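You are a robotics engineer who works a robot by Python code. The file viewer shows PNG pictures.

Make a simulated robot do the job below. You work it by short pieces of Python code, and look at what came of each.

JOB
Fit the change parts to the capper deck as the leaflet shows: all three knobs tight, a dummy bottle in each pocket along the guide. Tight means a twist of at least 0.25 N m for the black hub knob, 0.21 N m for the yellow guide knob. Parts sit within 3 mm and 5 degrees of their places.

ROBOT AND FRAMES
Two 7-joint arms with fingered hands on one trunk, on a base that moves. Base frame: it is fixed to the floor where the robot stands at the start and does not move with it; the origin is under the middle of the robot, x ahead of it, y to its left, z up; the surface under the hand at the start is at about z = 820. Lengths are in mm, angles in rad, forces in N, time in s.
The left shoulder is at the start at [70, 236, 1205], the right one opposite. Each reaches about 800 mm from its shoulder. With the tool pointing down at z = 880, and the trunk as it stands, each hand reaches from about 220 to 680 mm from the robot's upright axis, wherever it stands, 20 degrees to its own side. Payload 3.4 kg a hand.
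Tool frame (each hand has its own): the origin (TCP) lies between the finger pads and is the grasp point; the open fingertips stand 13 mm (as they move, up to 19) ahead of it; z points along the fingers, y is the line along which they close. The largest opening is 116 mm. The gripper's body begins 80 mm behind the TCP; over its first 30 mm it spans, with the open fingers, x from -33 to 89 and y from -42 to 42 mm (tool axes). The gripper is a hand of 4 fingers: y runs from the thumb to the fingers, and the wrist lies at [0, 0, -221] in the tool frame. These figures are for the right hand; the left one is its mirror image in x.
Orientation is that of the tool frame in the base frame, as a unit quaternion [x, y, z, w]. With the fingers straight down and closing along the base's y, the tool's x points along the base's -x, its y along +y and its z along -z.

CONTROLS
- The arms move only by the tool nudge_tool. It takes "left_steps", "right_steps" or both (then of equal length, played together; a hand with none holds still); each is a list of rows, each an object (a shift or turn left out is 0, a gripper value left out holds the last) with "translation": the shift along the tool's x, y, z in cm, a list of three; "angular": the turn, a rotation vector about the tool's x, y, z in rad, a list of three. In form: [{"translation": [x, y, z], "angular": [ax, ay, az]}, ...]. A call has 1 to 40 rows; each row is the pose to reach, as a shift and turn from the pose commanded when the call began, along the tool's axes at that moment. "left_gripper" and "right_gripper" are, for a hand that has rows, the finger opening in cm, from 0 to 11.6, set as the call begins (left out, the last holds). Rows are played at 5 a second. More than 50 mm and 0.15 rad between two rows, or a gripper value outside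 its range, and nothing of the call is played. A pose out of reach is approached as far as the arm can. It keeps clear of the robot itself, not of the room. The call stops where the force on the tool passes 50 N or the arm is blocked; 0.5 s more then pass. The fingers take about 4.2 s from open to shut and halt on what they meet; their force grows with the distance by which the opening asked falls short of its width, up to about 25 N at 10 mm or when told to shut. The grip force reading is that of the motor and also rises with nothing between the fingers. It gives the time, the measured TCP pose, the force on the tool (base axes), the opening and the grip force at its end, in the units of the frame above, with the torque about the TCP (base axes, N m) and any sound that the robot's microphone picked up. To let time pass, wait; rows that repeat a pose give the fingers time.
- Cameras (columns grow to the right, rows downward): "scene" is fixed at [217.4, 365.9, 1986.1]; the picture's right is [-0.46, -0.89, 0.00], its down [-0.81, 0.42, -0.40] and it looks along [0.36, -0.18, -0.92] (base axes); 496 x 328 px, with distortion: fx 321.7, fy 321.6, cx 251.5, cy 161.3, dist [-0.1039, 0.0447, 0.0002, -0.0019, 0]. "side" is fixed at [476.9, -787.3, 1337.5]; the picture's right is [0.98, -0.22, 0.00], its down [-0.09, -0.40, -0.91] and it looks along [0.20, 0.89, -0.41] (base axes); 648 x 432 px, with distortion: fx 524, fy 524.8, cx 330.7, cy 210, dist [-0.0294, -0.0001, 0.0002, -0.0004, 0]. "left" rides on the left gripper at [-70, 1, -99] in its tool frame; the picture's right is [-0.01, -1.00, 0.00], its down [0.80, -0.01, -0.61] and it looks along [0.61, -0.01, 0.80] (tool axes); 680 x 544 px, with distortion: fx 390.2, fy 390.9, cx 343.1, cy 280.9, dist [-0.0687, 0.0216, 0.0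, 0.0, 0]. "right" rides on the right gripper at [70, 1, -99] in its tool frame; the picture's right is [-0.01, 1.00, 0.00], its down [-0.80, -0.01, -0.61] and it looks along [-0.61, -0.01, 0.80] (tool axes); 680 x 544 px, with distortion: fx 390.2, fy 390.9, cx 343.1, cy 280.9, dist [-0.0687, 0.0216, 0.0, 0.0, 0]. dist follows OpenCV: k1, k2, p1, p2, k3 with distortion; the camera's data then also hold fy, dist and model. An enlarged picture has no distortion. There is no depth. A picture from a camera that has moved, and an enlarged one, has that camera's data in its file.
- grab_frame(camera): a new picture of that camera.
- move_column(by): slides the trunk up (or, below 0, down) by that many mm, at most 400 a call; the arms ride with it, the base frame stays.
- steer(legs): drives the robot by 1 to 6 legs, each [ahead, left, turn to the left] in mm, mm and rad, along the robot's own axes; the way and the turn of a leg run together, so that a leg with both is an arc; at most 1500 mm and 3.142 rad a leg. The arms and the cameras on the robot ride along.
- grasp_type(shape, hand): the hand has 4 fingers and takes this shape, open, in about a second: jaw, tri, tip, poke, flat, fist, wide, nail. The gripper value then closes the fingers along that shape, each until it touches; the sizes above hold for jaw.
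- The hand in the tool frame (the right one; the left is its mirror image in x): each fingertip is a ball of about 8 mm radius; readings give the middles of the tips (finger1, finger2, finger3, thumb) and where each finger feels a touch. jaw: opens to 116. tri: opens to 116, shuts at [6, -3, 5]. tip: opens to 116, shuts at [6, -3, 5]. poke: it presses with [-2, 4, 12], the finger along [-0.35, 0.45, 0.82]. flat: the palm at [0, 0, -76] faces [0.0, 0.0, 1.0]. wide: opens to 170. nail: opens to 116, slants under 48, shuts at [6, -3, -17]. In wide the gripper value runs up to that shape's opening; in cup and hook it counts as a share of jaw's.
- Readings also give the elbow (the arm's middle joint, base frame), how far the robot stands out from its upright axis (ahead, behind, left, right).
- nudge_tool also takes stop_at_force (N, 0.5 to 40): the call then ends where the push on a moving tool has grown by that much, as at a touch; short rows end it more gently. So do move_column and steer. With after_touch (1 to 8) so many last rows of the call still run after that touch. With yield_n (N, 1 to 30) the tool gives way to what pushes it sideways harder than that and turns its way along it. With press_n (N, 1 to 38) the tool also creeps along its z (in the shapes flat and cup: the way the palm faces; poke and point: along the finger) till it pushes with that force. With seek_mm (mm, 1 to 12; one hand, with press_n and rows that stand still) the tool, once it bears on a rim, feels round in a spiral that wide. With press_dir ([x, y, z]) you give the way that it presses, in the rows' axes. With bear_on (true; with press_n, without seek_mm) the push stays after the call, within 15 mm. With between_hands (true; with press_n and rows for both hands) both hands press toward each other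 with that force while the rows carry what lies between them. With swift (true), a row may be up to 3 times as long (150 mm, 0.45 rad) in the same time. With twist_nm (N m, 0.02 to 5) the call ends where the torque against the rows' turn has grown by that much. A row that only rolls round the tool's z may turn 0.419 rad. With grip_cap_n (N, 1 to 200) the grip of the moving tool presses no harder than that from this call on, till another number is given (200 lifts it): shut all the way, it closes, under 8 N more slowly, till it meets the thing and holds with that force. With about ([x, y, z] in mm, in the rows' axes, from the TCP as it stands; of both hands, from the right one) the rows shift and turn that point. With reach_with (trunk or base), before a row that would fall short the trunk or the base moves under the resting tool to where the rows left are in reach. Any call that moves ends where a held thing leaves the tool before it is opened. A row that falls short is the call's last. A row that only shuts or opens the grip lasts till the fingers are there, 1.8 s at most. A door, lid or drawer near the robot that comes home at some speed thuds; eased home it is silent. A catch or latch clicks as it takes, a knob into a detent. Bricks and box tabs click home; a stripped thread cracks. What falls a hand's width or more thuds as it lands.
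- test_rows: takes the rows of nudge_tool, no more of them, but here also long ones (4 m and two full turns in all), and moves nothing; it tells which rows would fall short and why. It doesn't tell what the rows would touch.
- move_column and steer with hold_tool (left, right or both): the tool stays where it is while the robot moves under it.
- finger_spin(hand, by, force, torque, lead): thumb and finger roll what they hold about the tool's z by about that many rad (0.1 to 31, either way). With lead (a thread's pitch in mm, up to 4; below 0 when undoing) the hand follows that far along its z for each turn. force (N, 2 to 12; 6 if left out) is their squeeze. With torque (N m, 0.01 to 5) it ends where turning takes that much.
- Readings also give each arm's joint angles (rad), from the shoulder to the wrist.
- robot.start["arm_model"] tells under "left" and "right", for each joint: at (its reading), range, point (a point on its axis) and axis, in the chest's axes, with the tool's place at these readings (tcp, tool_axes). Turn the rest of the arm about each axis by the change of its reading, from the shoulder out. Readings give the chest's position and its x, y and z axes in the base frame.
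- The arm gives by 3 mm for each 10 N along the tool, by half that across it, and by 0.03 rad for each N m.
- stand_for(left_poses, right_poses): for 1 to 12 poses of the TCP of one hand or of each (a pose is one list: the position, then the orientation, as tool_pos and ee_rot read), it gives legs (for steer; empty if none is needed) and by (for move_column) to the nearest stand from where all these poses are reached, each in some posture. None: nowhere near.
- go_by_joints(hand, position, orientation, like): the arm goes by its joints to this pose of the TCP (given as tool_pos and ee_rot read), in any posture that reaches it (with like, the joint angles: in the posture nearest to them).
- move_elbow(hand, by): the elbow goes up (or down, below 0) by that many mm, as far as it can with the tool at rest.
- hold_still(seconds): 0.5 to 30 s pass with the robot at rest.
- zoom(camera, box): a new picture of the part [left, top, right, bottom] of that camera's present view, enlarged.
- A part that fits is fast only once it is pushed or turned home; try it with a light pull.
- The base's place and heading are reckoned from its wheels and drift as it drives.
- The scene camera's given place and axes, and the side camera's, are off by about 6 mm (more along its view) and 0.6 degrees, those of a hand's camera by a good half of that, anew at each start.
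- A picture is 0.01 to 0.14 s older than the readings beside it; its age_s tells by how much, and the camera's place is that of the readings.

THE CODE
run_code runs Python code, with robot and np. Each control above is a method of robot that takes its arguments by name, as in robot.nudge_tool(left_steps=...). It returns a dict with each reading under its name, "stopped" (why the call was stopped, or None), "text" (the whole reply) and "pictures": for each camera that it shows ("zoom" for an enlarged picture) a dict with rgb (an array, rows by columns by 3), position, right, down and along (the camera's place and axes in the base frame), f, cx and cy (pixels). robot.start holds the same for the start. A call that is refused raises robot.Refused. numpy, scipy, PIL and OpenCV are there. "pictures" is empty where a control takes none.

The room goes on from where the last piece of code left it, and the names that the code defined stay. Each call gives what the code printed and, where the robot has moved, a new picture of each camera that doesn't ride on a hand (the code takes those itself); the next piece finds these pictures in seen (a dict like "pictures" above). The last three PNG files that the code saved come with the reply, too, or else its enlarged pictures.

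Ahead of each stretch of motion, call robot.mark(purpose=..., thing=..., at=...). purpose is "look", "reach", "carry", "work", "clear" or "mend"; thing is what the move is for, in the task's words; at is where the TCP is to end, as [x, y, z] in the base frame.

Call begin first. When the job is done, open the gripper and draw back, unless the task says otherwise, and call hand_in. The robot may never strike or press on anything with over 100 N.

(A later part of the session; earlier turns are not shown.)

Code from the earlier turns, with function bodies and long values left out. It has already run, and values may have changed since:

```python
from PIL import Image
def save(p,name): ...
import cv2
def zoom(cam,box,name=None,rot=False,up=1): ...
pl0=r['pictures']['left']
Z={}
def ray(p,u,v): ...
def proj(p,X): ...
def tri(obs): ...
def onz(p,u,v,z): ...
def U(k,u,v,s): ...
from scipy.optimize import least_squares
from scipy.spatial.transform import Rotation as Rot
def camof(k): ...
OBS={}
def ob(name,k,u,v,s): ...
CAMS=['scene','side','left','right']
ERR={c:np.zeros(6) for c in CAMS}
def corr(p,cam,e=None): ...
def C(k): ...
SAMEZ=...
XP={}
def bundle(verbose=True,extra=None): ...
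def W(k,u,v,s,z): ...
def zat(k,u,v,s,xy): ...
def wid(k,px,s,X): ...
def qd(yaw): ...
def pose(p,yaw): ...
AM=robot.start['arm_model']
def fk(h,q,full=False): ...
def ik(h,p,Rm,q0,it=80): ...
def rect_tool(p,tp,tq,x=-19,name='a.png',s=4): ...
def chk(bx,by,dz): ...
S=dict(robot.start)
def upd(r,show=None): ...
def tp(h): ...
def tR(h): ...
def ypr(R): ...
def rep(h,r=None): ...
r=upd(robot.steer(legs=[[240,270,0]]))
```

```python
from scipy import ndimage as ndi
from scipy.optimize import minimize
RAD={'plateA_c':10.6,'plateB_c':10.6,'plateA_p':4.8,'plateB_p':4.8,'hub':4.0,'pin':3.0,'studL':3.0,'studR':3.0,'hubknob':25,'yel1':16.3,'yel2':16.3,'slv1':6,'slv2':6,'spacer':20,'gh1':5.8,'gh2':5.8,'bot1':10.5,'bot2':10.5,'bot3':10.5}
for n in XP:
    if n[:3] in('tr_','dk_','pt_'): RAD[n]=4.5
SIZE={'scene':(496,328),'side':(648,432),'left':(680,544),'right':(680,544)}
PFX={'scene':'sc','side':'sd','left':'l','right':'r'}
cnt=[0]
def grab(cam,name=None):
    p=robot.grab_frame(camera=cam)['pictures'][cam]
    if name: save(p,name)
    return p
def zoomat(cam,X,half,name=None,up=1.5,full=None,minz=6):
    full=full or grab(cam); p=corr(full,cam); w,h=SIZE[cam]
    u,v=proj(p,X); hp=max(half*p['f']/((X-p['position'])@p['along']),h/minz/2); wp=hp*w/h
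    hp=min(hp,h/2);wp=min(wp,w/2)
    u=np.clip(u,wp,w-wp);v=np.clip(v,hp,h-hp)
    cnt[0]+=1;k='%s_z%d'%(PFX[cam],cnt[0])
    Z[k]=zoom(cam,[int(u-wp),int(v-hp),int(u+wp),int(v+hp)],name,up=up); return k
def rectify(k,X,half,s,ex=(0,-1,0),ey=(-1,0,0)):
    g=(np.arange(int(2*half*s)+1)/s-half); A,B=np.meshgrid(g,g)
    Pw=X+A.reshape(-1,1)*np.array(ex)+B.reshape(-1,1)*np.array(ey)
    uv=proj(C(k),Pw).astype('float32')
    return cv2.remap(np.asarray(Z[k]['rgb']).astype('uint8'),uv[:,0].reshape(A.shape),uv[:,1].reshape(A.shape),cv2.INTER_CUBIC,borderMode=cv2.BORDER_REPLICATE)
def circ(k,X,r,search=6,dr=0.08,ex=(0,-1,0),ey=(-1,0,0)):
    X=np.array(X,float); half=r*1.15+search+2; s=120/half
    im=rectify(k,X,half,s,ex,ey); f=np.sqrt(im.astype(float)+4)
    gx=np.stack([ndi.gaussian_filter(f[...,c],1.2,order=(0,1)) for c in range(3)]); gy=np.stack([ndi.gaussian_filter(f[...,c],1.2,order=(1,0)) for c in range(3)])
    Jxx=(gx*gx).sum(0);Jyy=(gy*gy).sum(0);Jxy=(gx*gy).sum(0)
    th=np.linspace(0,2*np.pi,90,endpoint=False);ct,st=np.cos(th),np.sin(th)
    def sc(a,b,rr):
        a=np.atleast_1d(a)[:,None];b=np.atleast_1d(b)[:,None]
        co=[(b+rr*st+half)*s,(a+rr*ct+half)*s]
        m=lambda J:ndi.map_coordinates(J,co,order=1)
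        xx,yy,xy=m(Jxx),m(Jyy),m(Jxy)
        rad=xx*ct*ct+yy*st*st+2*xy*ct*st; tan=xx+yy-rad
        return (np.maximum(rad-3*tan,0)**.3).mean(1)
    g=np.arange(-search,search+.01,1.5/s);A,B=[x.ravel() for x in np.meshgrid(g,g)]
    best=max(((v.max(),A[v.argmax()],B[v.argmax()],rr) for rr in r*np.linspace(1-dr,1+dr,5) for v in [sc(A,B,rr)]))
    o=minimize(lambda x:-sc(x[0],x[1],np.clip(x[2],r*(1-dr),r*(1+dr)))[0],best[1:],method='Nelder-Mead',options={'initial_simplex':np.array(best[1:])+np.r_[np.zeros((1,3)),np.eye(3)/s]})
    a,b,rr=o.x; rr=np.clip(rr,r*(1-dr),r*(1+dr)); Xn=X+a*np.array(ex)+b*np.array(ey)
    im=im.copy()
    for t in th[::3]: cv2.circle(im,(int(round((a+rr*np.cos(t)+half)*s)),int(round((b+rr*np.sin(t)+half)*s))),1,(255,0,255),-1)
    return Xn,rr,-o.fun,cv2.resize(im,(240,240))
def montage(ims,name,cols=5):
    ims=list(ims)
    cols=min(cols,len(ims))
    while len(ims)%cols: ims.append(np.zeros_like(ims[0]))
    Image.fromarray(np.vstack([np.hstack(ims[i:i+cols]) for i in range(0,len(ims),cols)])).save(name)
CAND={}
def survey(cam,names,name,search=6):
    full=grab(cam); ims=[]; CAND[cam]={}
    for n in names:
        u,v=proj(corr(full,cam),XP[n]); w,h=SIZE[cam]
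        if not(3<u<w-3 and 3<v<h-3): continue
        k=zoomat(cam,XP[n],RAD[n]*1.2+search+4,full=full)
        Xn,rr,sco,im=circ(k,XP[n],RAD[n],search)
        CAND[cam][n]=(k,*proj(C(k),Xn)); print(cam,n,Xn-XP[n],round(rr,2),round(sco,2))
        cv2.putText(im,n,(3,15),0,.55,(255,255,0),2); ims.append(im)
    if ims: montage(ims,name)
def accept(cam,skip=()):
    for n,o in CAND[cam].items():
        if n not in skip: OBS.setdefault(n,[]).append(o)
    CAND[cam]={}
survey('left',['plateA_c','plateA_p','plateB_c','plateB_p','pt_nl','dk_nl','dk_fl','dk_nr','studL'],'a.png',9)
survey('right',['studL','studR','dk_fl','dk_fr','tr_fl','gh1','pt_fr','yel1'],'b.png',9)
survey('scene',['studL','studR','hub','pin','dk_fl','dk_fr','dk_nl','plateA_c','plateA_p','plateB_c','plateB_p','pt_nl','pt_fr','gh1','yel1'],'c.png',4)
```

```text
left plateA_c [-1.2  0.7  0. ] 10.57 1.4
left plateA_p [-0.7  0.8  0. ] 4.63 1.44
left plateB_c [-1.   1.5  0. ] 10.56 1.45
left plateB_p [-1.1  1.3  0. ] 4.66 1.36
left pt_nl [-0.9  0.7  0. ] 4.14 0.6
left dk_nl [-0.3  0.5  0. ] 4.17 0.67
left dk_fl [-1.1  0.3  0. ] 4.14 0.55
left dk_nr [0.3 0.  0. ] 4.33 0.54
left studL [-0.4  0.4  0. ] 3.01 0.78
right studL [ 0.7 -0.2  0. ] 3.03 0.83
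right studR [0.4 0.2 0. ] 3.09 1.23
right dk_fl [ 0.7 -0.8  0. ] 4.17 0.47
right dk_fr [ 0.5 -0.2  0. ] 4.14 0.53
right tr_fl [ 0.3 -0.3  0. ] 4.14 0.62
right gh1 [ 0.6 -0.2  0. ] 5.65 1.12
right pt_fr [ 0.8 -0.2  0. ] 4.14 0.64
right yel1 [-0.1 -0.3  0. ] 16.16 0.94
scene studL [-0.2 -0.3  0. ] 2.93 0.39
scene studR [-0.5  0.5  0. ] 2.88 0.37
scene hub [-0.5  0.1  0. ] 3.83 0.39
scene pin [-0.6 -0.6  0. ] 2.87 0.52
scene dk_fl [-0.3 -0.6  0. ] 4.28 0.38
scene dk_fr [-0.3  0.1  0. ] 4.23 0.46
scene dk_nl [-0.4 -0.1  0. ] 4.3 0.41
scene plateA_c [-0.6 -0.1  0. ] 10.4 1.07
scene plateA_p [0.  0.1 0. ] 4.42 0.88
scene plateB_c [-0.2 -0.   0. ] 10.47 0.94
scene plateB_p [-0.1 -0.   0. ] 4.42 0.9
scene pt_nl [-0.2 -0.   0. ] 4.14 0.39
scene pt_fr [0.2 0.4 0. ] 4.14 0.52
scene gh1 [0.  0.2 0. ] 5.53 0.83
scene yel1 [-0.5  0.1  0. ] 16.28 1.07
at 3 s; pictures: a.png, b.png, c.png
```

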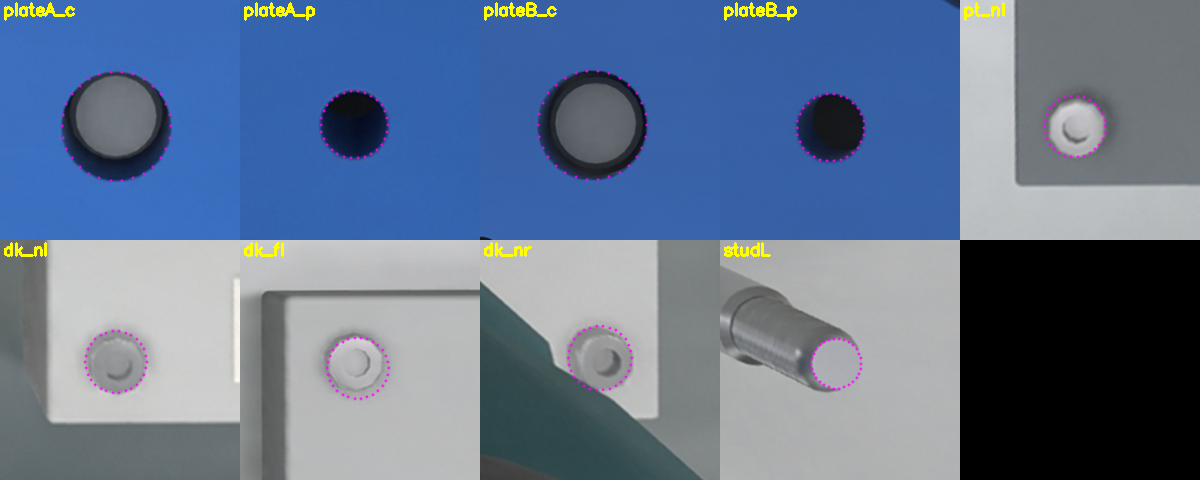

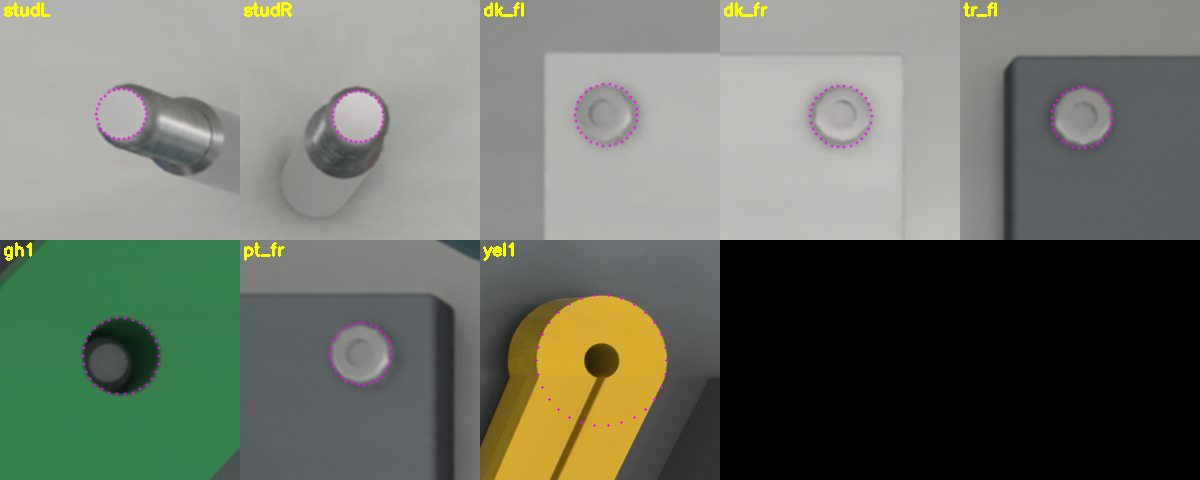

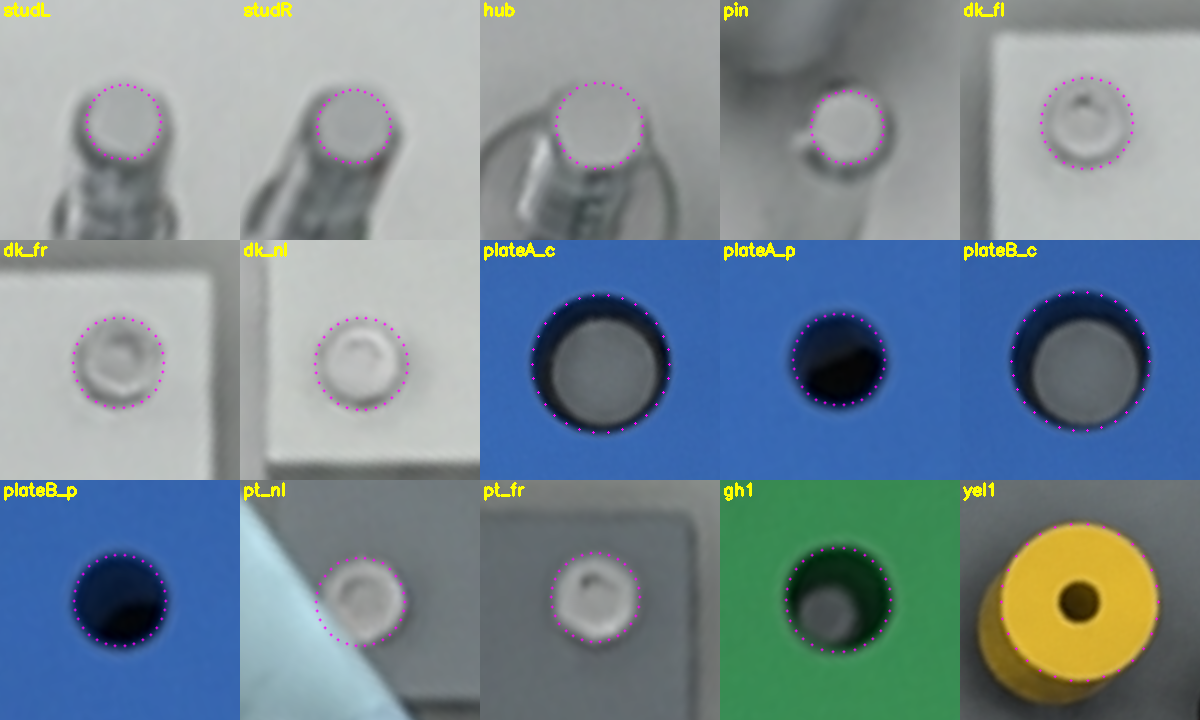

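```python
accept('left',skip=['dk_nr','dk_fl']);accept('right');accept('scene',skip=['pt_nl'])
for n in RAD:
    if n[:3] in('tr_','dk_','pt_'): RAD[n]=3.8
RAD['plateA_p']=RAD['plateB_p']=4.6; RAD['gh1']=RAD['gh2']=5.6
PRE={'r_tray','r_deck','r_dk2','l_pl','l_dk','l_tr','l0'}
def viewof(k): return (camof(k),)+tuple(np.round(Z[k]['position'],1))
from scipy.sparse import lil_matrix
NU={}; DRIFT=np.zeros(3)
def bundle(verbose=True):
    global DRIFT
    names=[n for n in OBS]; ni={n:i for i,n in enumerate(names)}
    O=[(n,k,u,v) for n in names for k,u,v in OBS[n]]
    views=sorted({viewof(k) for _,k,_,_ in O if camof(k) in('left','right')}); vi={v:i for i,v in enumerate(views)}
    pi=np.array([ni[o[0]] for o in O]); ci=np.array([CAMS.index(camof(o[1])) for o in O]); wi=np.array([vi.get(viewof(o[1]),-1) for o in O]); pre=np.array([o[1] in PRE for o in O])
    pos=np.array([Z[o[1]]['position'] for o in O],float); R0=Rot.from_matrix([np.c_[Z[o[1]]['right'],Z[o[1]]['down'],Z[o[1]]['along']] for o in O])
    xy=np.array([[(u-Z[k]['cx'])/Z[k]['f'],(v-Z[k]['cy'])/Z[k]['f']] for _,k,u,v in O]); ff=np.array([Z[o[1]]['f'] for o in O])
    nv=len(views); sc_=np.array([1,1,1,.001,.001,.001])
    def res(x,raw=False):
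        E=x[:24].reshape(4,6)*sc_; D=x[24:27]; N=np.vstack([x[27:27+6*nv].reshape(-1,6),np.zeros(6)])*sc_; X=x[27+6*nv:].reshape(-1,3)
        Xo=X[pi].copy(); Xo[pre]+=np.c_[D[0]-D[2]*.001*(Xo[pre,1]-140),D[1]+D[2]*.001*(Xo[pre,0]-120),0*Xo[pre,0]]
        c=R0.inv().apply(Xo-pos)
        c=Rot.from_rotvec(N[wi,3:]).inv().apply(c-N[wi,:3]); c=Rot.from_rotvec(E[ci,3:]).inv().apply(c-E[ci,:3])
        e=(c[:,:2]/c[:,2:]-xy)*c[:,2:]; sig=np.hypot(0.7/ff*c[:,2],0.12)
        if raw: return e,sig
        out=[(e/sig[:,None]).ravel(),(E[:2]/[4,4,6,.007,.007,.007]).ravel(),(E[2:]/[2.2,2.2,3,.004,.004,.004]).ravel(),D/[3,3,4],(N[:-1]/[.5,.5,.5,.0012,.0012,.0012]).ravel()]
        for g in SAMEZ:
            zs=np.array([X[ni[n],2] for n in g if n in ni]); out.append((zs-zs.mean())/0.15)
        return np.concatenate(out)
    x0=np.r_[np.concatenate([ERR[c]/sc_ for c in CAMS]),DRIFT,np.concatenate([NU.get(v,np.zeros(6)) for v in views]),np.concatenate([XP[n] for n in names])]
    s=least_squares(res,x0,loss='soft_l1',f_scale=2,max_nfev=30)
    e,sig=res(s.x,True)
    for o,a,b in zip(O,e,sig):
        if np.linalg.norm(a)/b>3: print('  out',o[:2],a)
    sd=np.sqrt(np.diag(np.linalg.pinv(s.jac.T@s.jac))); DRIFT=s.x[24:27]
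    for i,c in enumerate(CAMS):
        ERR[c]=s.x[6*i:6*i+6]*sc_; print(c,s.x[6*i:6*i+6],sd[6*i:6*i+6])
    for v,i in vi.items(): NU[v]=s.x[27+6*i:33+6*i]
    o=27+6*nv
    for i,n in enumerate(names):
        XP[n]=s.x[o+3*i:o+3+3*i]
        if verbose is True or (verbose and n in verbose): print(n,XP[n],sd[o+3*i:o+3+3*i])
    print('drift',DRIFT,'cost',round(s.cost,1),len(s.fun)-len(s.x))
bundle(['plateA_c','plateA_p','plateB_c','plateB_p','hub','pin','studL','studR'])
def rows_for(h,wps,v=45,w=0.14,smooth=True,p0=None,R0=None):
    # wps: list of (pos, Rot or yaw in degrees or None[, mm per row])
    p0=tp(h) if p0 is None else p0; R0=tR(h) if R0 is None else R0
    rows=[];pc,Rc=p0,R0
    for wp in wps:
        p=np.array(wp[0],float); R=wp[1] if len(wp)>1 else None; vv=wp[2] if len(wp)>2 else v
        R=Rc if R is None else (R if isinstance(R,Rot) else qd(np.radians(R)))
        rv=(Rc.inv()*R).as_rotvec(); n=max(1,int(np.ceil(max(np.linalg.norm(p-pc)/vv,np.linalg.norm(rv)/w))))
        for i in range(1,n+1):
            pi=pc+(p-pc)*i/n; Ri=Rc*Rot.from_rotvec(rv*i/n)
            rows.append({'translation':(R0.inv().apply(pi-p0)/10).tolist(),'angular':(R0.inv()*Ri).as_rotvec().tolist()})
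        pc,Rc=p,R
    return rows
def go(h,wps,grip=None,v=45,w=0.14,hold=0,test=False,show=True,**kw):
    rows=rows_for(h,wps,v,w); rows+=[rows[-1]]*hold
    a={h+'_steps':rows}
    if test: 
        t=robot.test_rows(**a); print(len(rows),'rows:',t['text']); return t
    if grip is not None: a[h+'_gripper']=grip/10
    return upd(robot.nudge_tool(**a,**kw),h if show else None)
def ang(a,b): return np.degrees(np.arctan2(b[1]-a[1],b[0]-a[0]))
yA=ang(XP['plateA_c'],XP['plateA_p'])+90; print(yA,ang(XP['hub'],XP['pin']))
tgt=np.r_[XP['plateA_c'][:2],880]
go('left',[(tgt,yA)],test=True)
robot.mark(purpose='reach',thing='star wheel plate',at=[*XP['plateA_c'][:2],835])
upd(robot.grasp_type(shape='wide',hand='left'),'left')
```

```text
scene [-1.5 -1.8  3.9 -6.6  5.2  0.5] [2.4 2.7 3.4 2.1 1.8 1.9]
side [-0.8  1.4 -0.7  3.7 -2.4  2.8] [2.6 2.3 3.9 0.8 1.9 1.3]
left [-1.   1.3 -1.1 -4.1 -2.9 -0.4] [1.8 1.8 1.8 2.2 2.1 2.1]
right [-0.8 -0.3  1.1  2.   3.5  0.2] [1.6 1.6 1.8 1.8 1.8 1.9]
plateA_c [598.7 528.4 852.8] [1.8 1.9 2.3]
plateA_p [567.6 513.8 852.8] [1.9 1.9 2.3]
plateB_c [789.6 599.5 852.8] [1.9 2.  2.3]
plateB_p [763.4 621.4 852.8] [1.9 2.1 2.3]
studL [723.2 323.6 890.1] [1.7 1.6 2.2]
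studR [723.7 139.3 890. ] [1.7 1.6 2.2]
hub [634.6 231.  912.2] [1.7 1.6 2.2]
pin [600.6 231.3 899.8] [1.7 1.6 2.2]
drift [-0.1  0.1 -0.9] cost 15.1 152
-64.81532692716883 179.5744784462718
9 rows: every row is in reach
left fingertips at the last pose, as now bent (base frame): [[665.0, 537.0, 876.0], [649.0, 572.0, 876.0], [530.0, 516.0, 876.0], [546.0, 481.0, 876.0]]
t 3.7 left [ 752.4  526.9 1186.7] yaw,pitch,roll [-0.11, 0.11, -0.11] F [0.8, 0.6, 0.1] T [0.02, -0.02, -0.02] open 167.1 grip 0.0
   q [1.869, 0.747, -1.361, 1.374, -1.421, 2.012, -0.885] tips [[-19.6, 91.5, -11.8], [19.2, 91.3, -10.3], [19.0, -91.0, -10.5], [-18.8, -94.1, -13.9]]
at 4 s; pictures: scene, side
```

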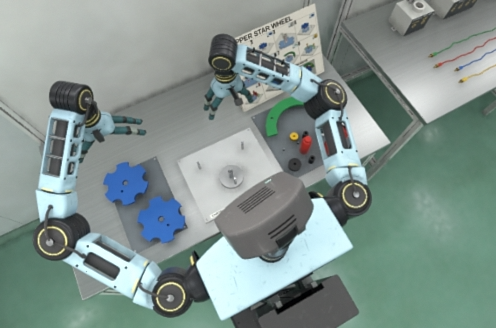

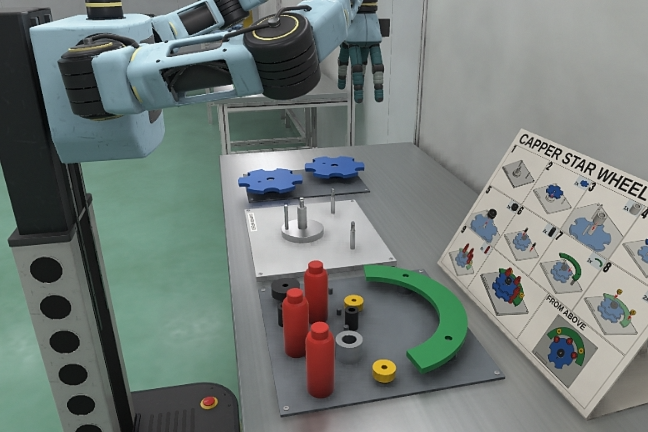

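```python
go('left',[(tgt,yA)],grip=170,v=42)
survey('left',['plateA_c','plateA_p','plateB_c','plateB_p','pt_nl','pt_nr'],'a.png',4)
p=grab('left','b.png')
k1=zoomat('side',np.array([599,528,890.]),85,'c.png',up=1.7)
```

```text
t 6.5 left [597.8 529.9 877.9] yaw,pitch,roll [-64.27, 0.32, -0.07] F [-0.4, 0.1, 0.3] T [-0.01, -0.01, 0.04] open 169.0 grip 0.1
   q [1.381, 1.26, -1.74, 2.239, -1.838, 1.337, -1.677] tips [[-19.7, 95.8, -13.1], [18.7, 95.0, -13.2], [19.0, -91.0, -10.5], [-19.5, -95.2, -13.7]]
   | left joints allow a turn about the tool's z of: [1.222, -4.712]
left plateA_c [ 0.1 -0.1  0. ] 10.81 1.35
left plateA_p [-0.5 -0.4  0. ] 4.75 1.38
left pt_nl [-1.1  2.1  0. ] 3.86 0.74
left pt_nr [-1.2 -3.   0. ] 3.71 0.03
at 7 s; pictures: scene, side, a.png, b.png, c.png
```

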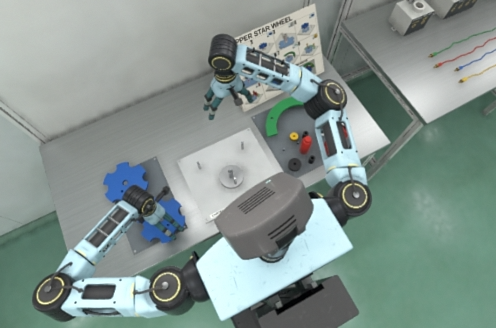

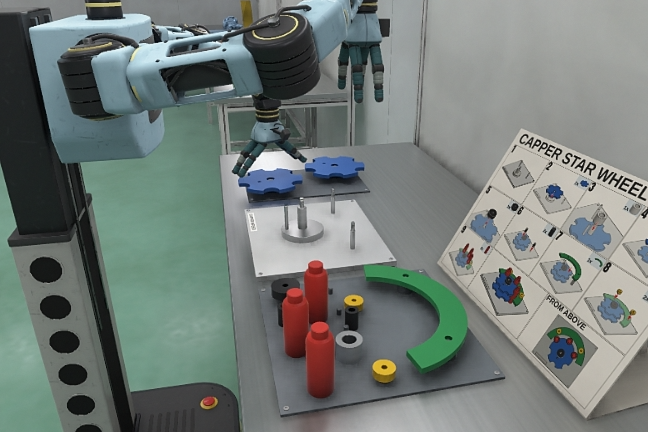

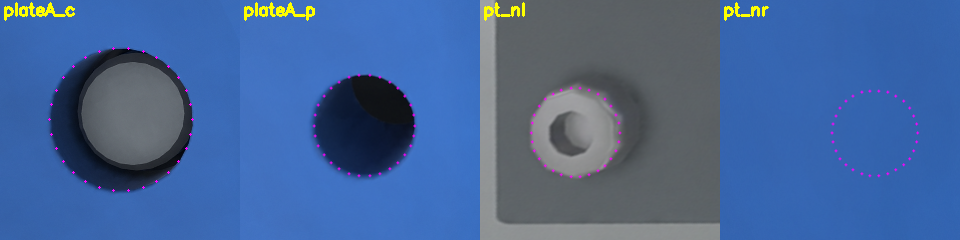

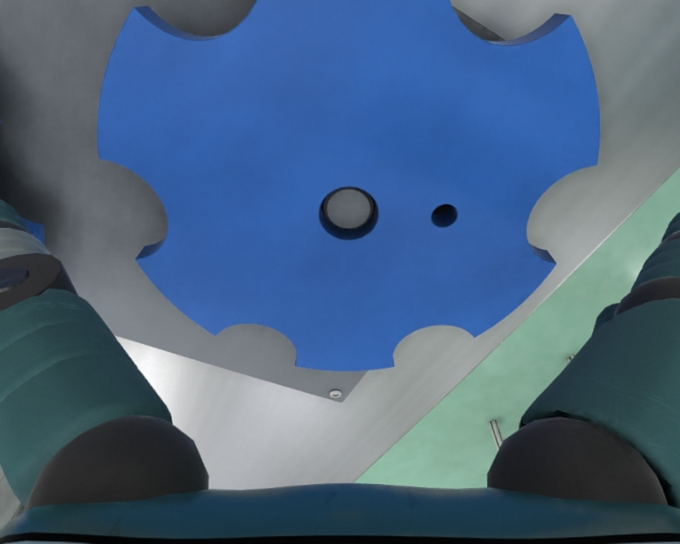

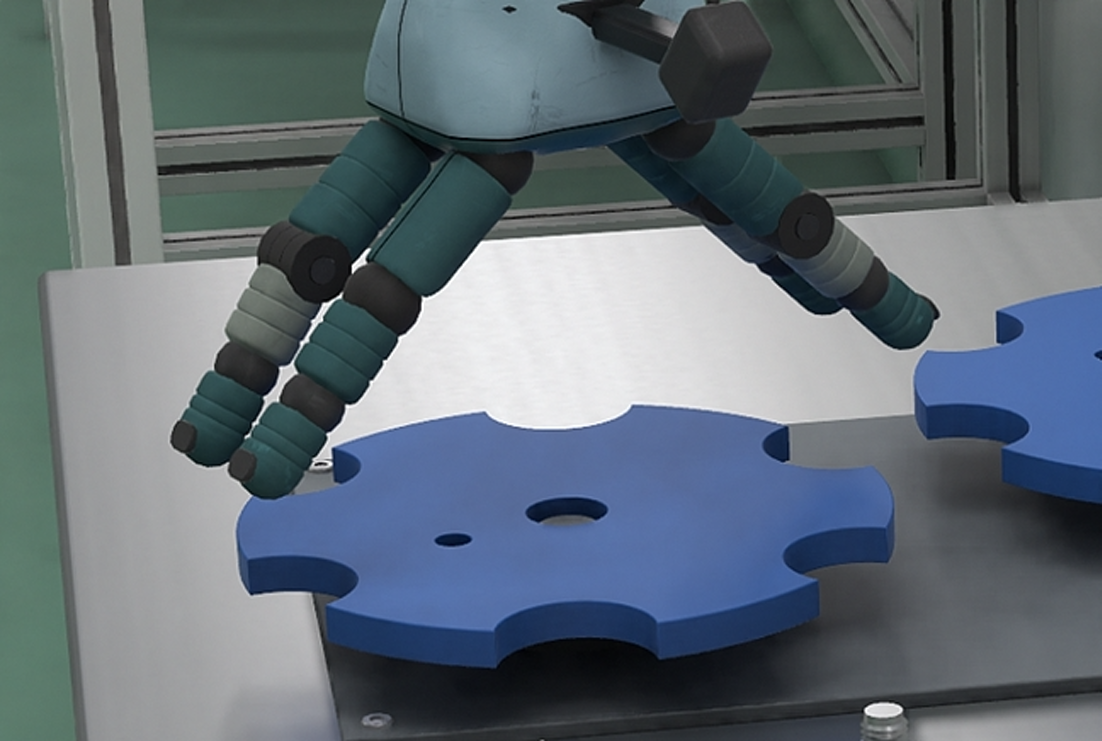

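```python
accept('left',skip=['pt_nr']); bundle(['plateA_c','plateA_p','hub','pin'])
def rect_side(k,h,x,name,s=4,yr=115,z0=-100,z1=50):
    p=C(k);Rm=tR(h).as_matrix()
    ys=np.arange(-yr,yr,1/s);zs=np.arange(z0,z1,1/s); Y,Zz=np.meshgrid(ys,zs)
    X=np.c_[np.full(Y.size,x),Y.ravel(),Zz.ravel()]@Rm.T+tp(h)
    uv=proj(p,X).astype('float32')
    im=cv2.remap(np.asarray(p['rgb']).astype('uint8'),uv[:,0].reshape(Y.shape),uv[:,1].reshape(Y.shape),cv2.INTER_CUBIC)
    for y in range(-100,101,20):
        if abs(y)<yr: im[::6,int((y+yr)*s)]=[255,255,0]
    for z in range(-80,z1,20):
        if z>z0: im[int((z-z0)*s),::6]=[255,255,0] if z else [255,0,0]
    for t in S[h+'_fingertips']:
        if abs(t[0]-x)<12: cv2.circle(im,(int((t[1]+yr)*s),int((t[2]-z0)*s)),int(8*s),(255,0,255),1)
    Image.fromarray(im).save(name)
rect_side(k1,'left',-19,'a.png',s=4.5)
Z['l_2']=p
im=rectify('l_2',XP['plateA_c'],110,4.5,ex=tR('left').apply([0,1,0]),ey=tR('left').apply([1,0,0]))
for t in S['left_fingertips']: cv2.circle(im,(int((t[1]+110)*4.5),int((t[0]+110)*4.5)),36,(255,0,255),1)
cv2.circle(im,(495,495),int(85.5*4.5),(255,255,0),1)
for a in range(0,360,60): cv2.circle(im,(int(495+87*4.5*np.cos(np.radians(a))),int(495+87*4.5*np.sin(np.radians(a)))),int(20.5*4.5),(0,255,0),1)
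Image.fromarray(im).save('b.png')
```

```text
scene [-2.1 -1.8  7.6 -6.6  5.   0. ] [2.2 2.6 2.5 2.  1.8 1.7]
side [-1.  -0.6  4.5  3.7 -2.8  2.6] [2.5 2.  3.1 0.8 1.7 1.2]
left [-0.4  2.1 -0.2 -3.4 -2.8 -0.6] [1.  1.3 1.5 2.  1.8 2. ]
right [ 0.2 -0.4  0.8  2.1  3.7 -0.1] [1.2 1.4 1.6 1.7 1.7 1.8]
plateA_c [598.5 527.6 854.9] [0.9 0.9 2. ]
plateA_p [567.6 513.  854.8] [0.9 0.9 2. ]
hub [634.4 231.7 914. ] [1.  1.1 1.9]
pin [600.5 232.  901.6] [1.  1.1 1.9]
drift [-1.2 -0.9 -1.2] cost 17.6 158
at 7 s; pictures: a.png, b.png
```

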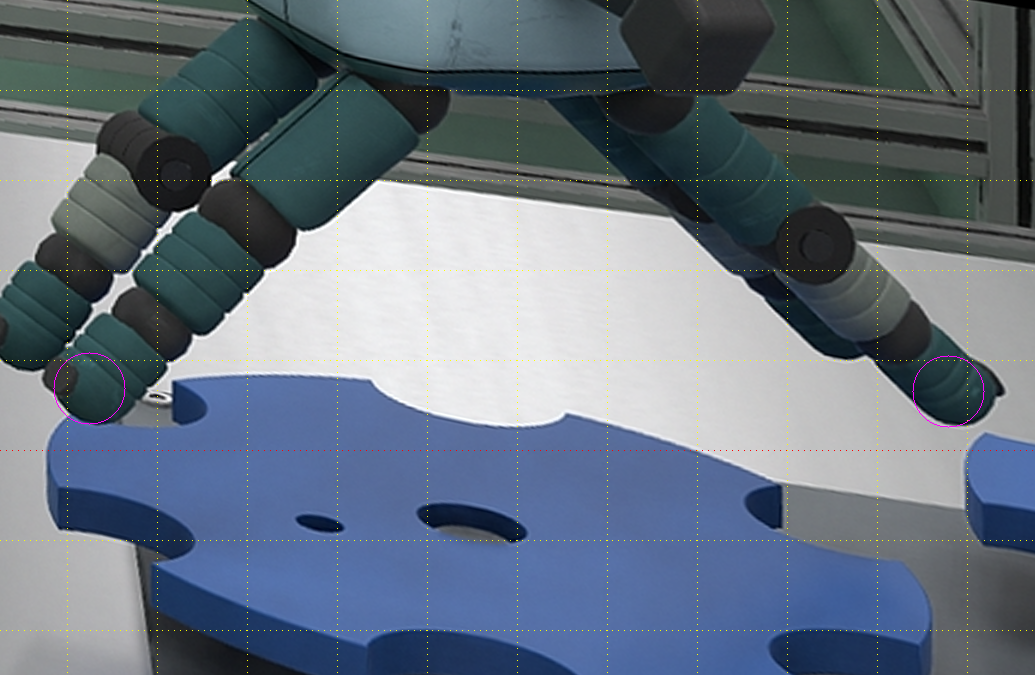

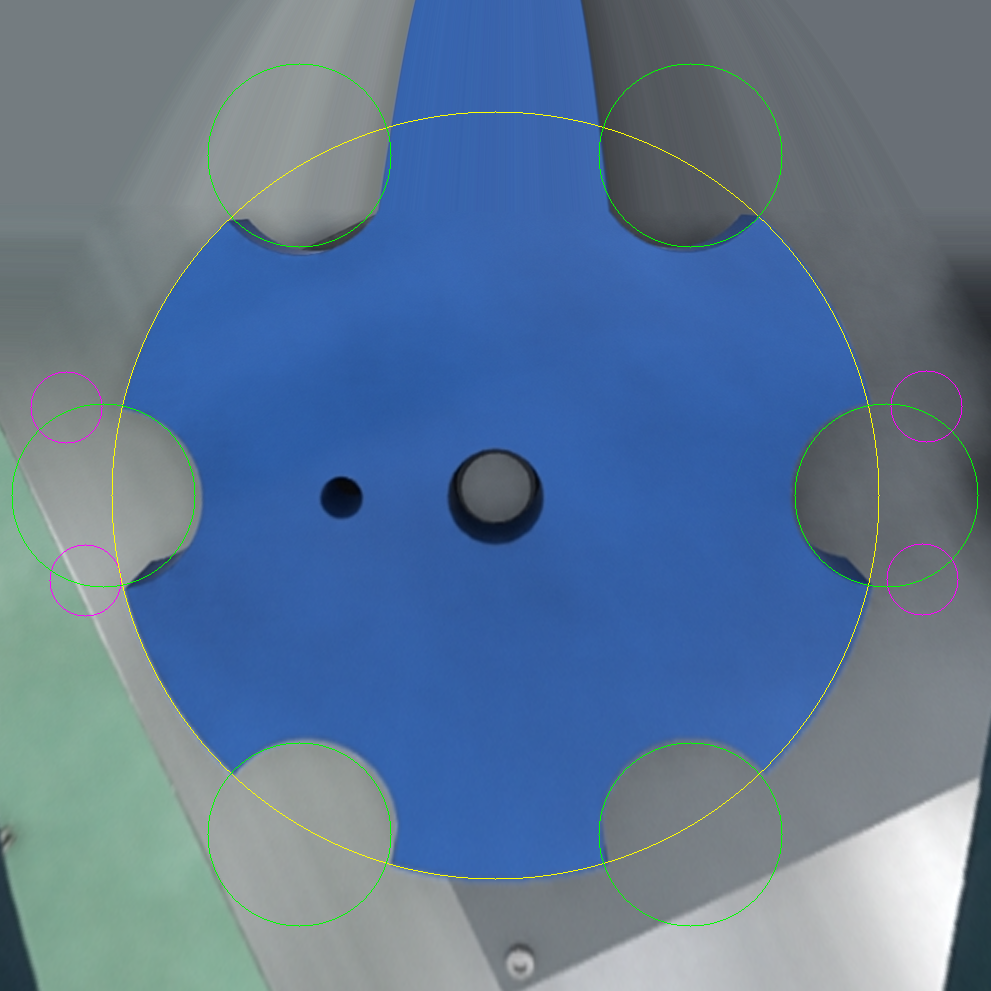

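```python
TH=np.radians(30)
def Rtilt(yaw): return qd(np.radians(yaw))*Rot.from_rotvec([0,-TH,0])
def plate_tcp(c,yaw,ztip=0.5,d=5,a0=-5.3):
    a=qd(np.radians(yaw)).apply([1,0,0])
    return np.array(c)+a0*a-[0,0,d]-Rtilt(yaw).apply([19,0,ztip])
yA=ang(XP['plateA_c'],XP['plateA_p'])+90
gA=plate_tcp(XP['plateA_c'],yA); print(yA,gA)
hubc=np.r_[XP['hub'][:2],855]
go('left',[(gA+[0,0,14],Rtilt(yA)),(gA,None),(gA+[0,0,90],None),(plate_tcp(hubc,-90.5)+[0,0,90],Rtilt(-90.5)),(plate_tcp(hubc,-90.5),None),(plate_tcp(hubc,-90.5)+[0,0,90],None),
  (plate_tcp(XP['plateB_c'],-70),Rtilt(-70)),(plate_tcp(hubc,-30.5)+[0,0,90],Rtilt(-30.5)),(plate_tcp(hubc,-30.5)+[0,0,40],None)],test=True,v=60,w=.3)
go('left',[(gA+[0,0,14],Rtilt(yA))],grip=150,w=0.1)
survey('left',['plateA_c','plateA_p','pt_nl','dk_nl'],'a.png',4)
p=grab('left','b.png')
k1=zoomat('side',np.array([599,528,880.]),75,'c.png',up=1.7)
```

```text
-64.80113261184522 [607.7 508.1 859.8]
29 rows: every row is in reach
left fingertips at the last pose, as now bent (base frame): [[707.0, 295.0, 924.0], [678.0, 312.0, 904.0], [584.0, 152.0, 901.0], [609.0, 132.0, 923.0]]
t 8.3 left [607.6 506.4 874.9] yaw,pitch,roll [-68.31, -12.55, -27.37] F [-0.6, 0.5, 0.1] T [-0.01, 0.03, 0.01] open 148.6 grip 0.1
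   q [1.244, 1.548, -1.754, 2.274, -1.679, 0.71, -2.061] tips [[-18.4, 83.3, -5.9], [18.8, 82.7, -5.8], [18.9, -82.2, -6.7], [-19.1, -82.7, -6.2]]
   | left joints allow a turn about the tool's z of: [0.873, -5.061]
left plateA_c [ 0.2 -0.8  0. ] 10.54 1.42
left plateA_p [ 0.1 -0.8  0. ] 4.66 1.29
left dk_nl [-0.1 -1.7  0. ] 3.73 0.64
at 8 s; pictures: scene, side, a.png, b.png, c.png
```

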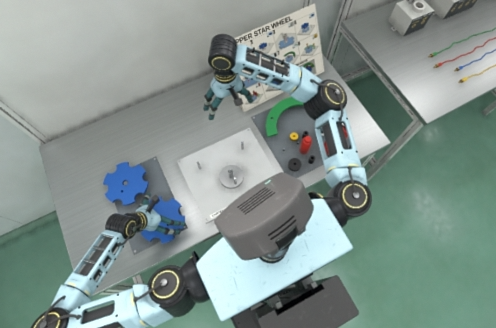

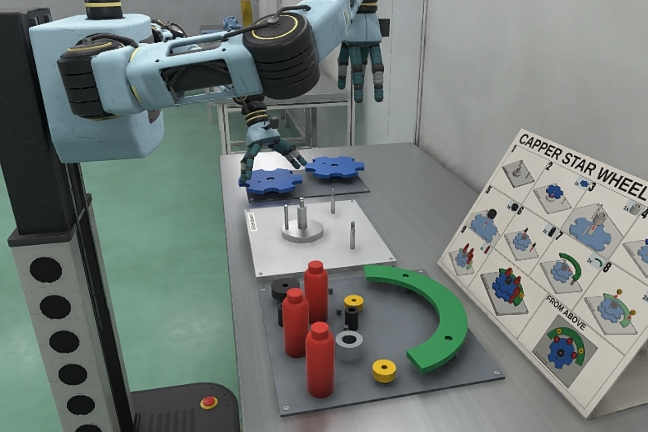

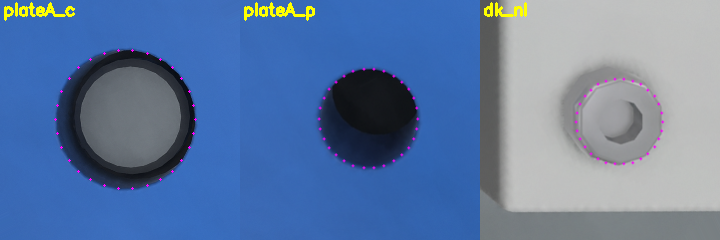

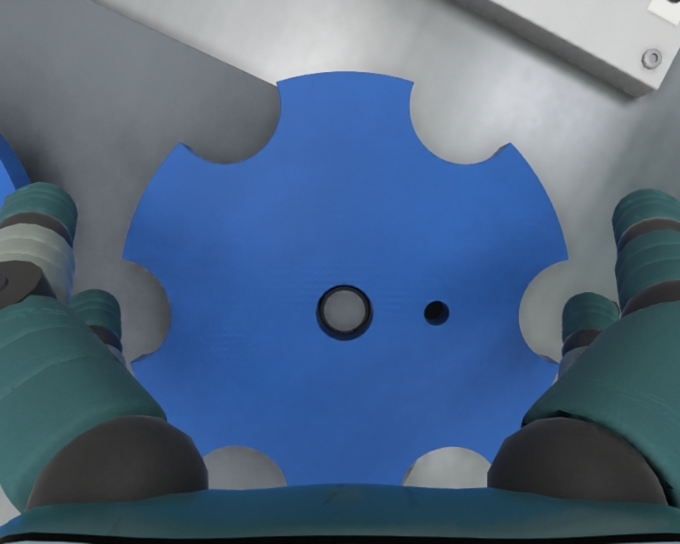

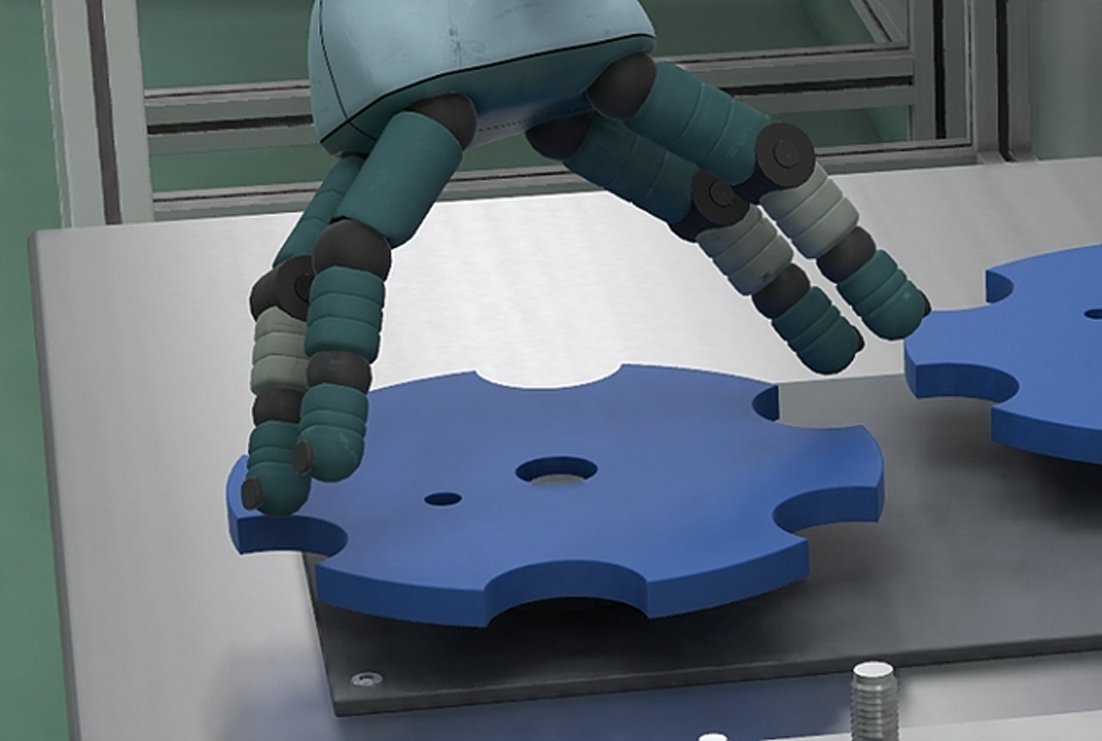

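```python
accept('left',skip=['dk_nl']); bundle(['plateA_c','plateA_p','hub','pin'])
rect_side(k1,'left',19,'a.png',s=4.5)
def ypr(R):
    y=R.apply([0,1,0]); yaw=np.degrees(np.arctan2(y[1],y[0]))-90; yaw=(yaw+250)%360-250
    e=np.degrees((qd(np.radians(yaw)).inv()*R).as_rotvec()); return np.array([yaw,e[1],e[0]])
rep('left')
def tipsW(h): return tR(h).apply(np.array(S[h+'_fingertips']))+tp(h)
print(tipsW('left'))
CO={'left':np.array([-70,1,-99.]),'right':np.array([70,1,-99.])}
print(p['position']-tR('left').apply(CO['left']))
```

```text
scene [-2.  -2.1  7.  -6.5  5.   0. ] [2.2 2.5 2.3 2.  1.8 1.7]
side [-1.  -1.4  4.2  3.7 -2.8  2.5] [2.5 1.7 2.9 0.8 1.7 1.2]
left [-0.3  2.7 -0.8 -3.6 -2.7 -0.5] [0.9 1.  1.1 2.  1.8 2. ]
right [ 0.1  0.   0.1  2.   3.7 -0.1] [1.1 1.2 1.2 1.7 1.7 1.8]
plateA_c [598.4 527.4 855.8] [0.8 0.8 1.4]
plateA_p [567.5 512.9 855.8] [0.8 0.8 1.4]
hub [634.3 231.6 915. ] [0.9 1.  1.3]
pin [600.4 231.9 902.6] [1.  1.  1.3]
drift [-1.2 -0.9 -1.2] cost 17.9 162
t 8.3 left [607.6 506.4 874.9] yaw,pitch,roll [-65.1, -29.9, -0.53] F [-0.6, 0.5, 0.1] T [-0.01, 0.03, 0.01] open 148.6 grip 0.1
   q [1.244, 1.548, -1.754, 2.274, -1.679, 0.71, -2.061] tips [[-18.4, 83.3, -5.9], [18.8, 82.7, -5.8], [18.9, -82.2, -6.7], [-19.1, -82.7, -6.2]]
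[[688.5 529.6 890. ]
 [674.6 558.6 871.3]
 [524.8 489.7 870.5]
 [538.1 459.3 889. ]]
[607.4 506.9 875.3]
at 8 s; pictures: a.png
```

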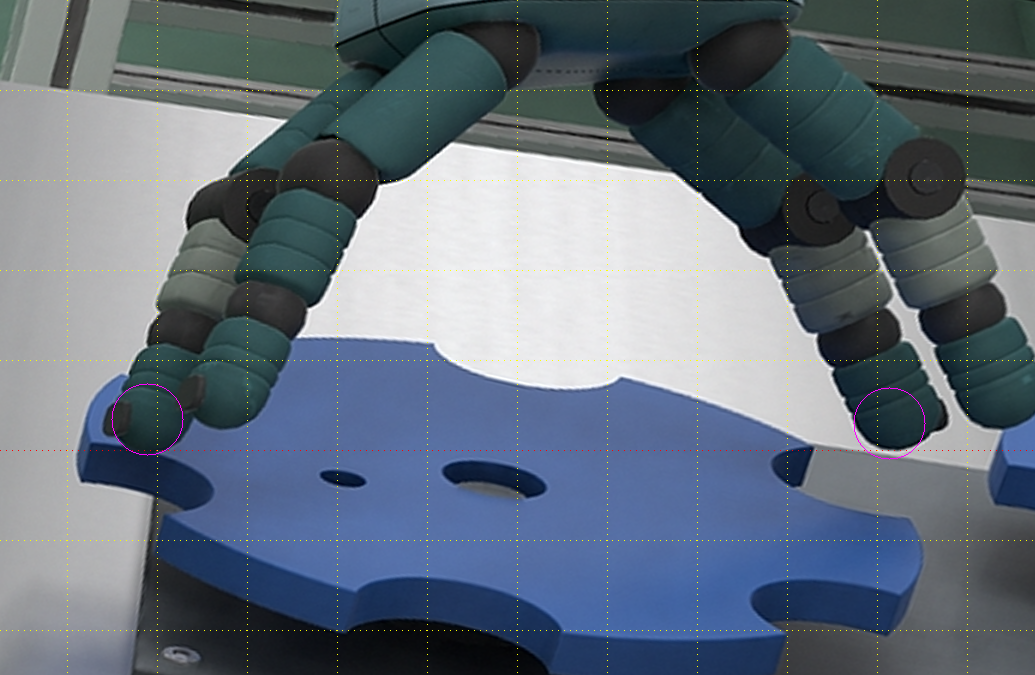

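```python
cA=np.r_[XP['plateA_c'][:2],854.8]
gA=plate_tcp(cA,yA,ztip=-4,d=6,a0=-4.7)
robot.mark(purpose='reach',thing='star wheel plate',at=gA.tolist())
r=go('left',[(gA,Rtilt(yA))],v=8,stop_at_force=6)
print(gA,tipsW('left'))
def grip(h,o,n=1,**kw):
    return upd(robot.nudge_tool(**{h+'_steps':[{'translation':[0,0,0]}]*n,h+'_gripper':o/10},**kw),h)
if not r['stopped']:
    grip('left',120)
    print(tipsW('left'))
survey('left',['plateA_c','plateA_p'],'a.png',4)
p=grab('left','b.png')
k1=zoomat('side',np.array([599,528,870.]),75,'c.png',up=1.7)
```

```text
t 9.6 left [609.  506.6 854.7] yaw,pitch,roll [-65.19, -30.24, -0.06] F [0.1, 0.3, -0.2] T [-0.01, -0.01, -0.01] open 148.6 grip 0.1
   q [1.206, 1.511, -1.777, 2.224, -1.691, 0.654, -2.079] tips [[-18.4, 83.3, -5.9], [18.8, 82.7, -5.8], [18.9, -82.2, -6.7], [-19.1, -82.7, -6.2]]
   | left joints allow a turn about the tool's z of: [0.873, -5.061]
[608.3 506.5 854.8] [[690.  529.8 869.2]
 [676.  558.7 850.3]
 [526.1 490.  850.9]
 [539.5 459.7 869.6]]
t 11.1 left [607.2 505.5 858.4] yaw,pitch,roll [-65.21, -30.3, 0.03] F [-0.5, -0.8, 6.7] T [0.03, -0.06, 0.0] open 116.5 grip 0.0
   q [1.21, 1.513, -1.772, 2.225, -1.682, 0.663, -2.08] tips [[-19.2, 54.9, 6.2], [19.0, 75.2, 0.2], [20.0, -74.2, -0.6], [-18.9, -62.4, 4.9]]
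   | left_mean force: [0.59, 0.23, 4.25]
   | left_touch: [[-14.1, 62.2, 13.5], [19.2, 65.5, -8.1], [19.6, -63.7, -11.0], -]
   | right_mean force: [-0.06, -0.01, 0.15]
   | left joints allow a turn about the tool's z of: [0.873, -5.061]
[[665.3 510.6 862.7]
 [668.6 551.8 848.6]
 [532.5 490.3 848.9]
 [558.4 462.3 863.7]]
left plateA_c [1.  0.1 0. ] 10.72 1.35
left plateA_p [1.6 0.1 0. ] 4.65 1.22
at 11 s; pictures: scene, side, a.png, b.png, c.png
```

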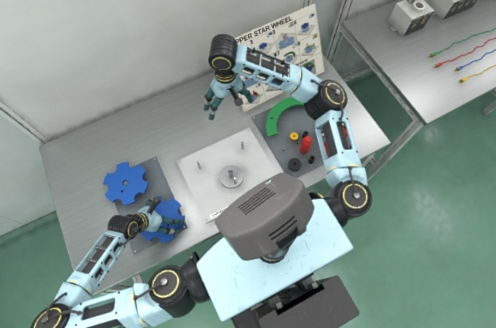

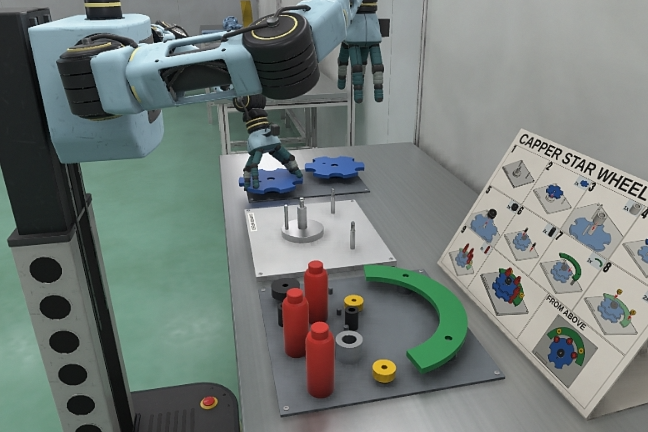

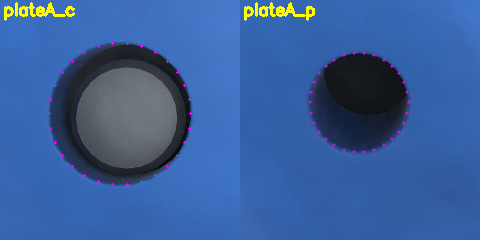

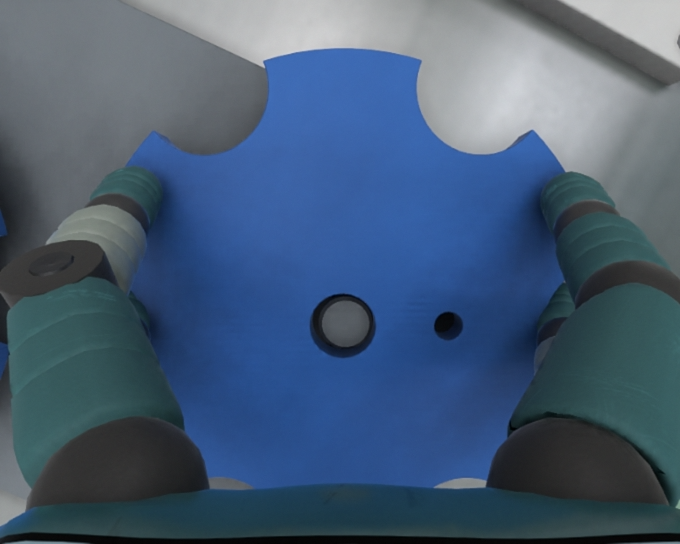

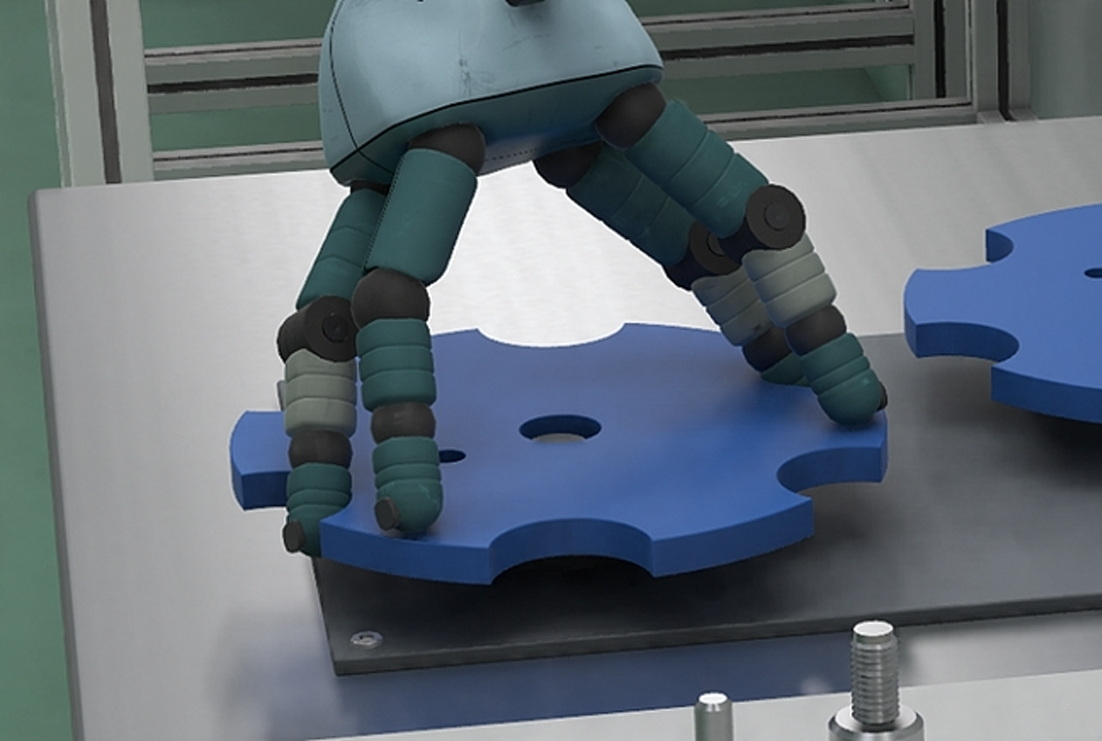

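```python
robot.mark(purpose='carry',thing='star wheel plate',at=plate_tcp(hubc,-90.5).tolist())
r=go('left',[(tp('left')+[0,0,7],None)],v=3.5,hold=2)
print(tipsW('left'))
survey('left',['plateA_c','plateA_p'],'a.png',4)
p=grab('left','b.png')
k1=zoomat('side',np.array([599,528,870.]),75,'c.png',up=1.7)
```

```text
STOPPED: stopped in row 2 (left hand): the held thing left the tool; the commanded pose is now the measured one
t 11.9 left [608.3 507.3 858.7] yaw,pitch,roll [-65.02, -29.93, 0.17] F [-0.6, 0.8, -1.0] T [0.02, 0.01, 0.01] open 120.2 grip 0.1
   q [1.213, 1.515, -1.768, 2.231, -1.681, 0.675, -2.077] tips [[-19.2, 68.5, 2.1], [18.7, 74.2, 0.7], [18.8, -74.5, 0.6], [-19.1, -68.3, 2.8]]
   | left_touch: [-, [19.0, 65.4, -6.2], [19.5, -65.0, -6.1], -]
   | left joints allow a turn about the tool's z of: [0.873, -5.061]
   | stopped in row 2 (left hand): the held thing left the tool; the commanded pose is now the measured one
[[677.9 520.2 866.3]
 [668.8 553.  848.5]
 [534.  490.3 849. ]
 [554.  462.2 866. ]]
left plateA_c [1.7 0.1 0. ] 10.56 1.35
left plateA_p [ 1.7 -0.1  0. ] 4.65 1.23
at 12 s; pictures: scene, side, a.png, b.png, c.png
```

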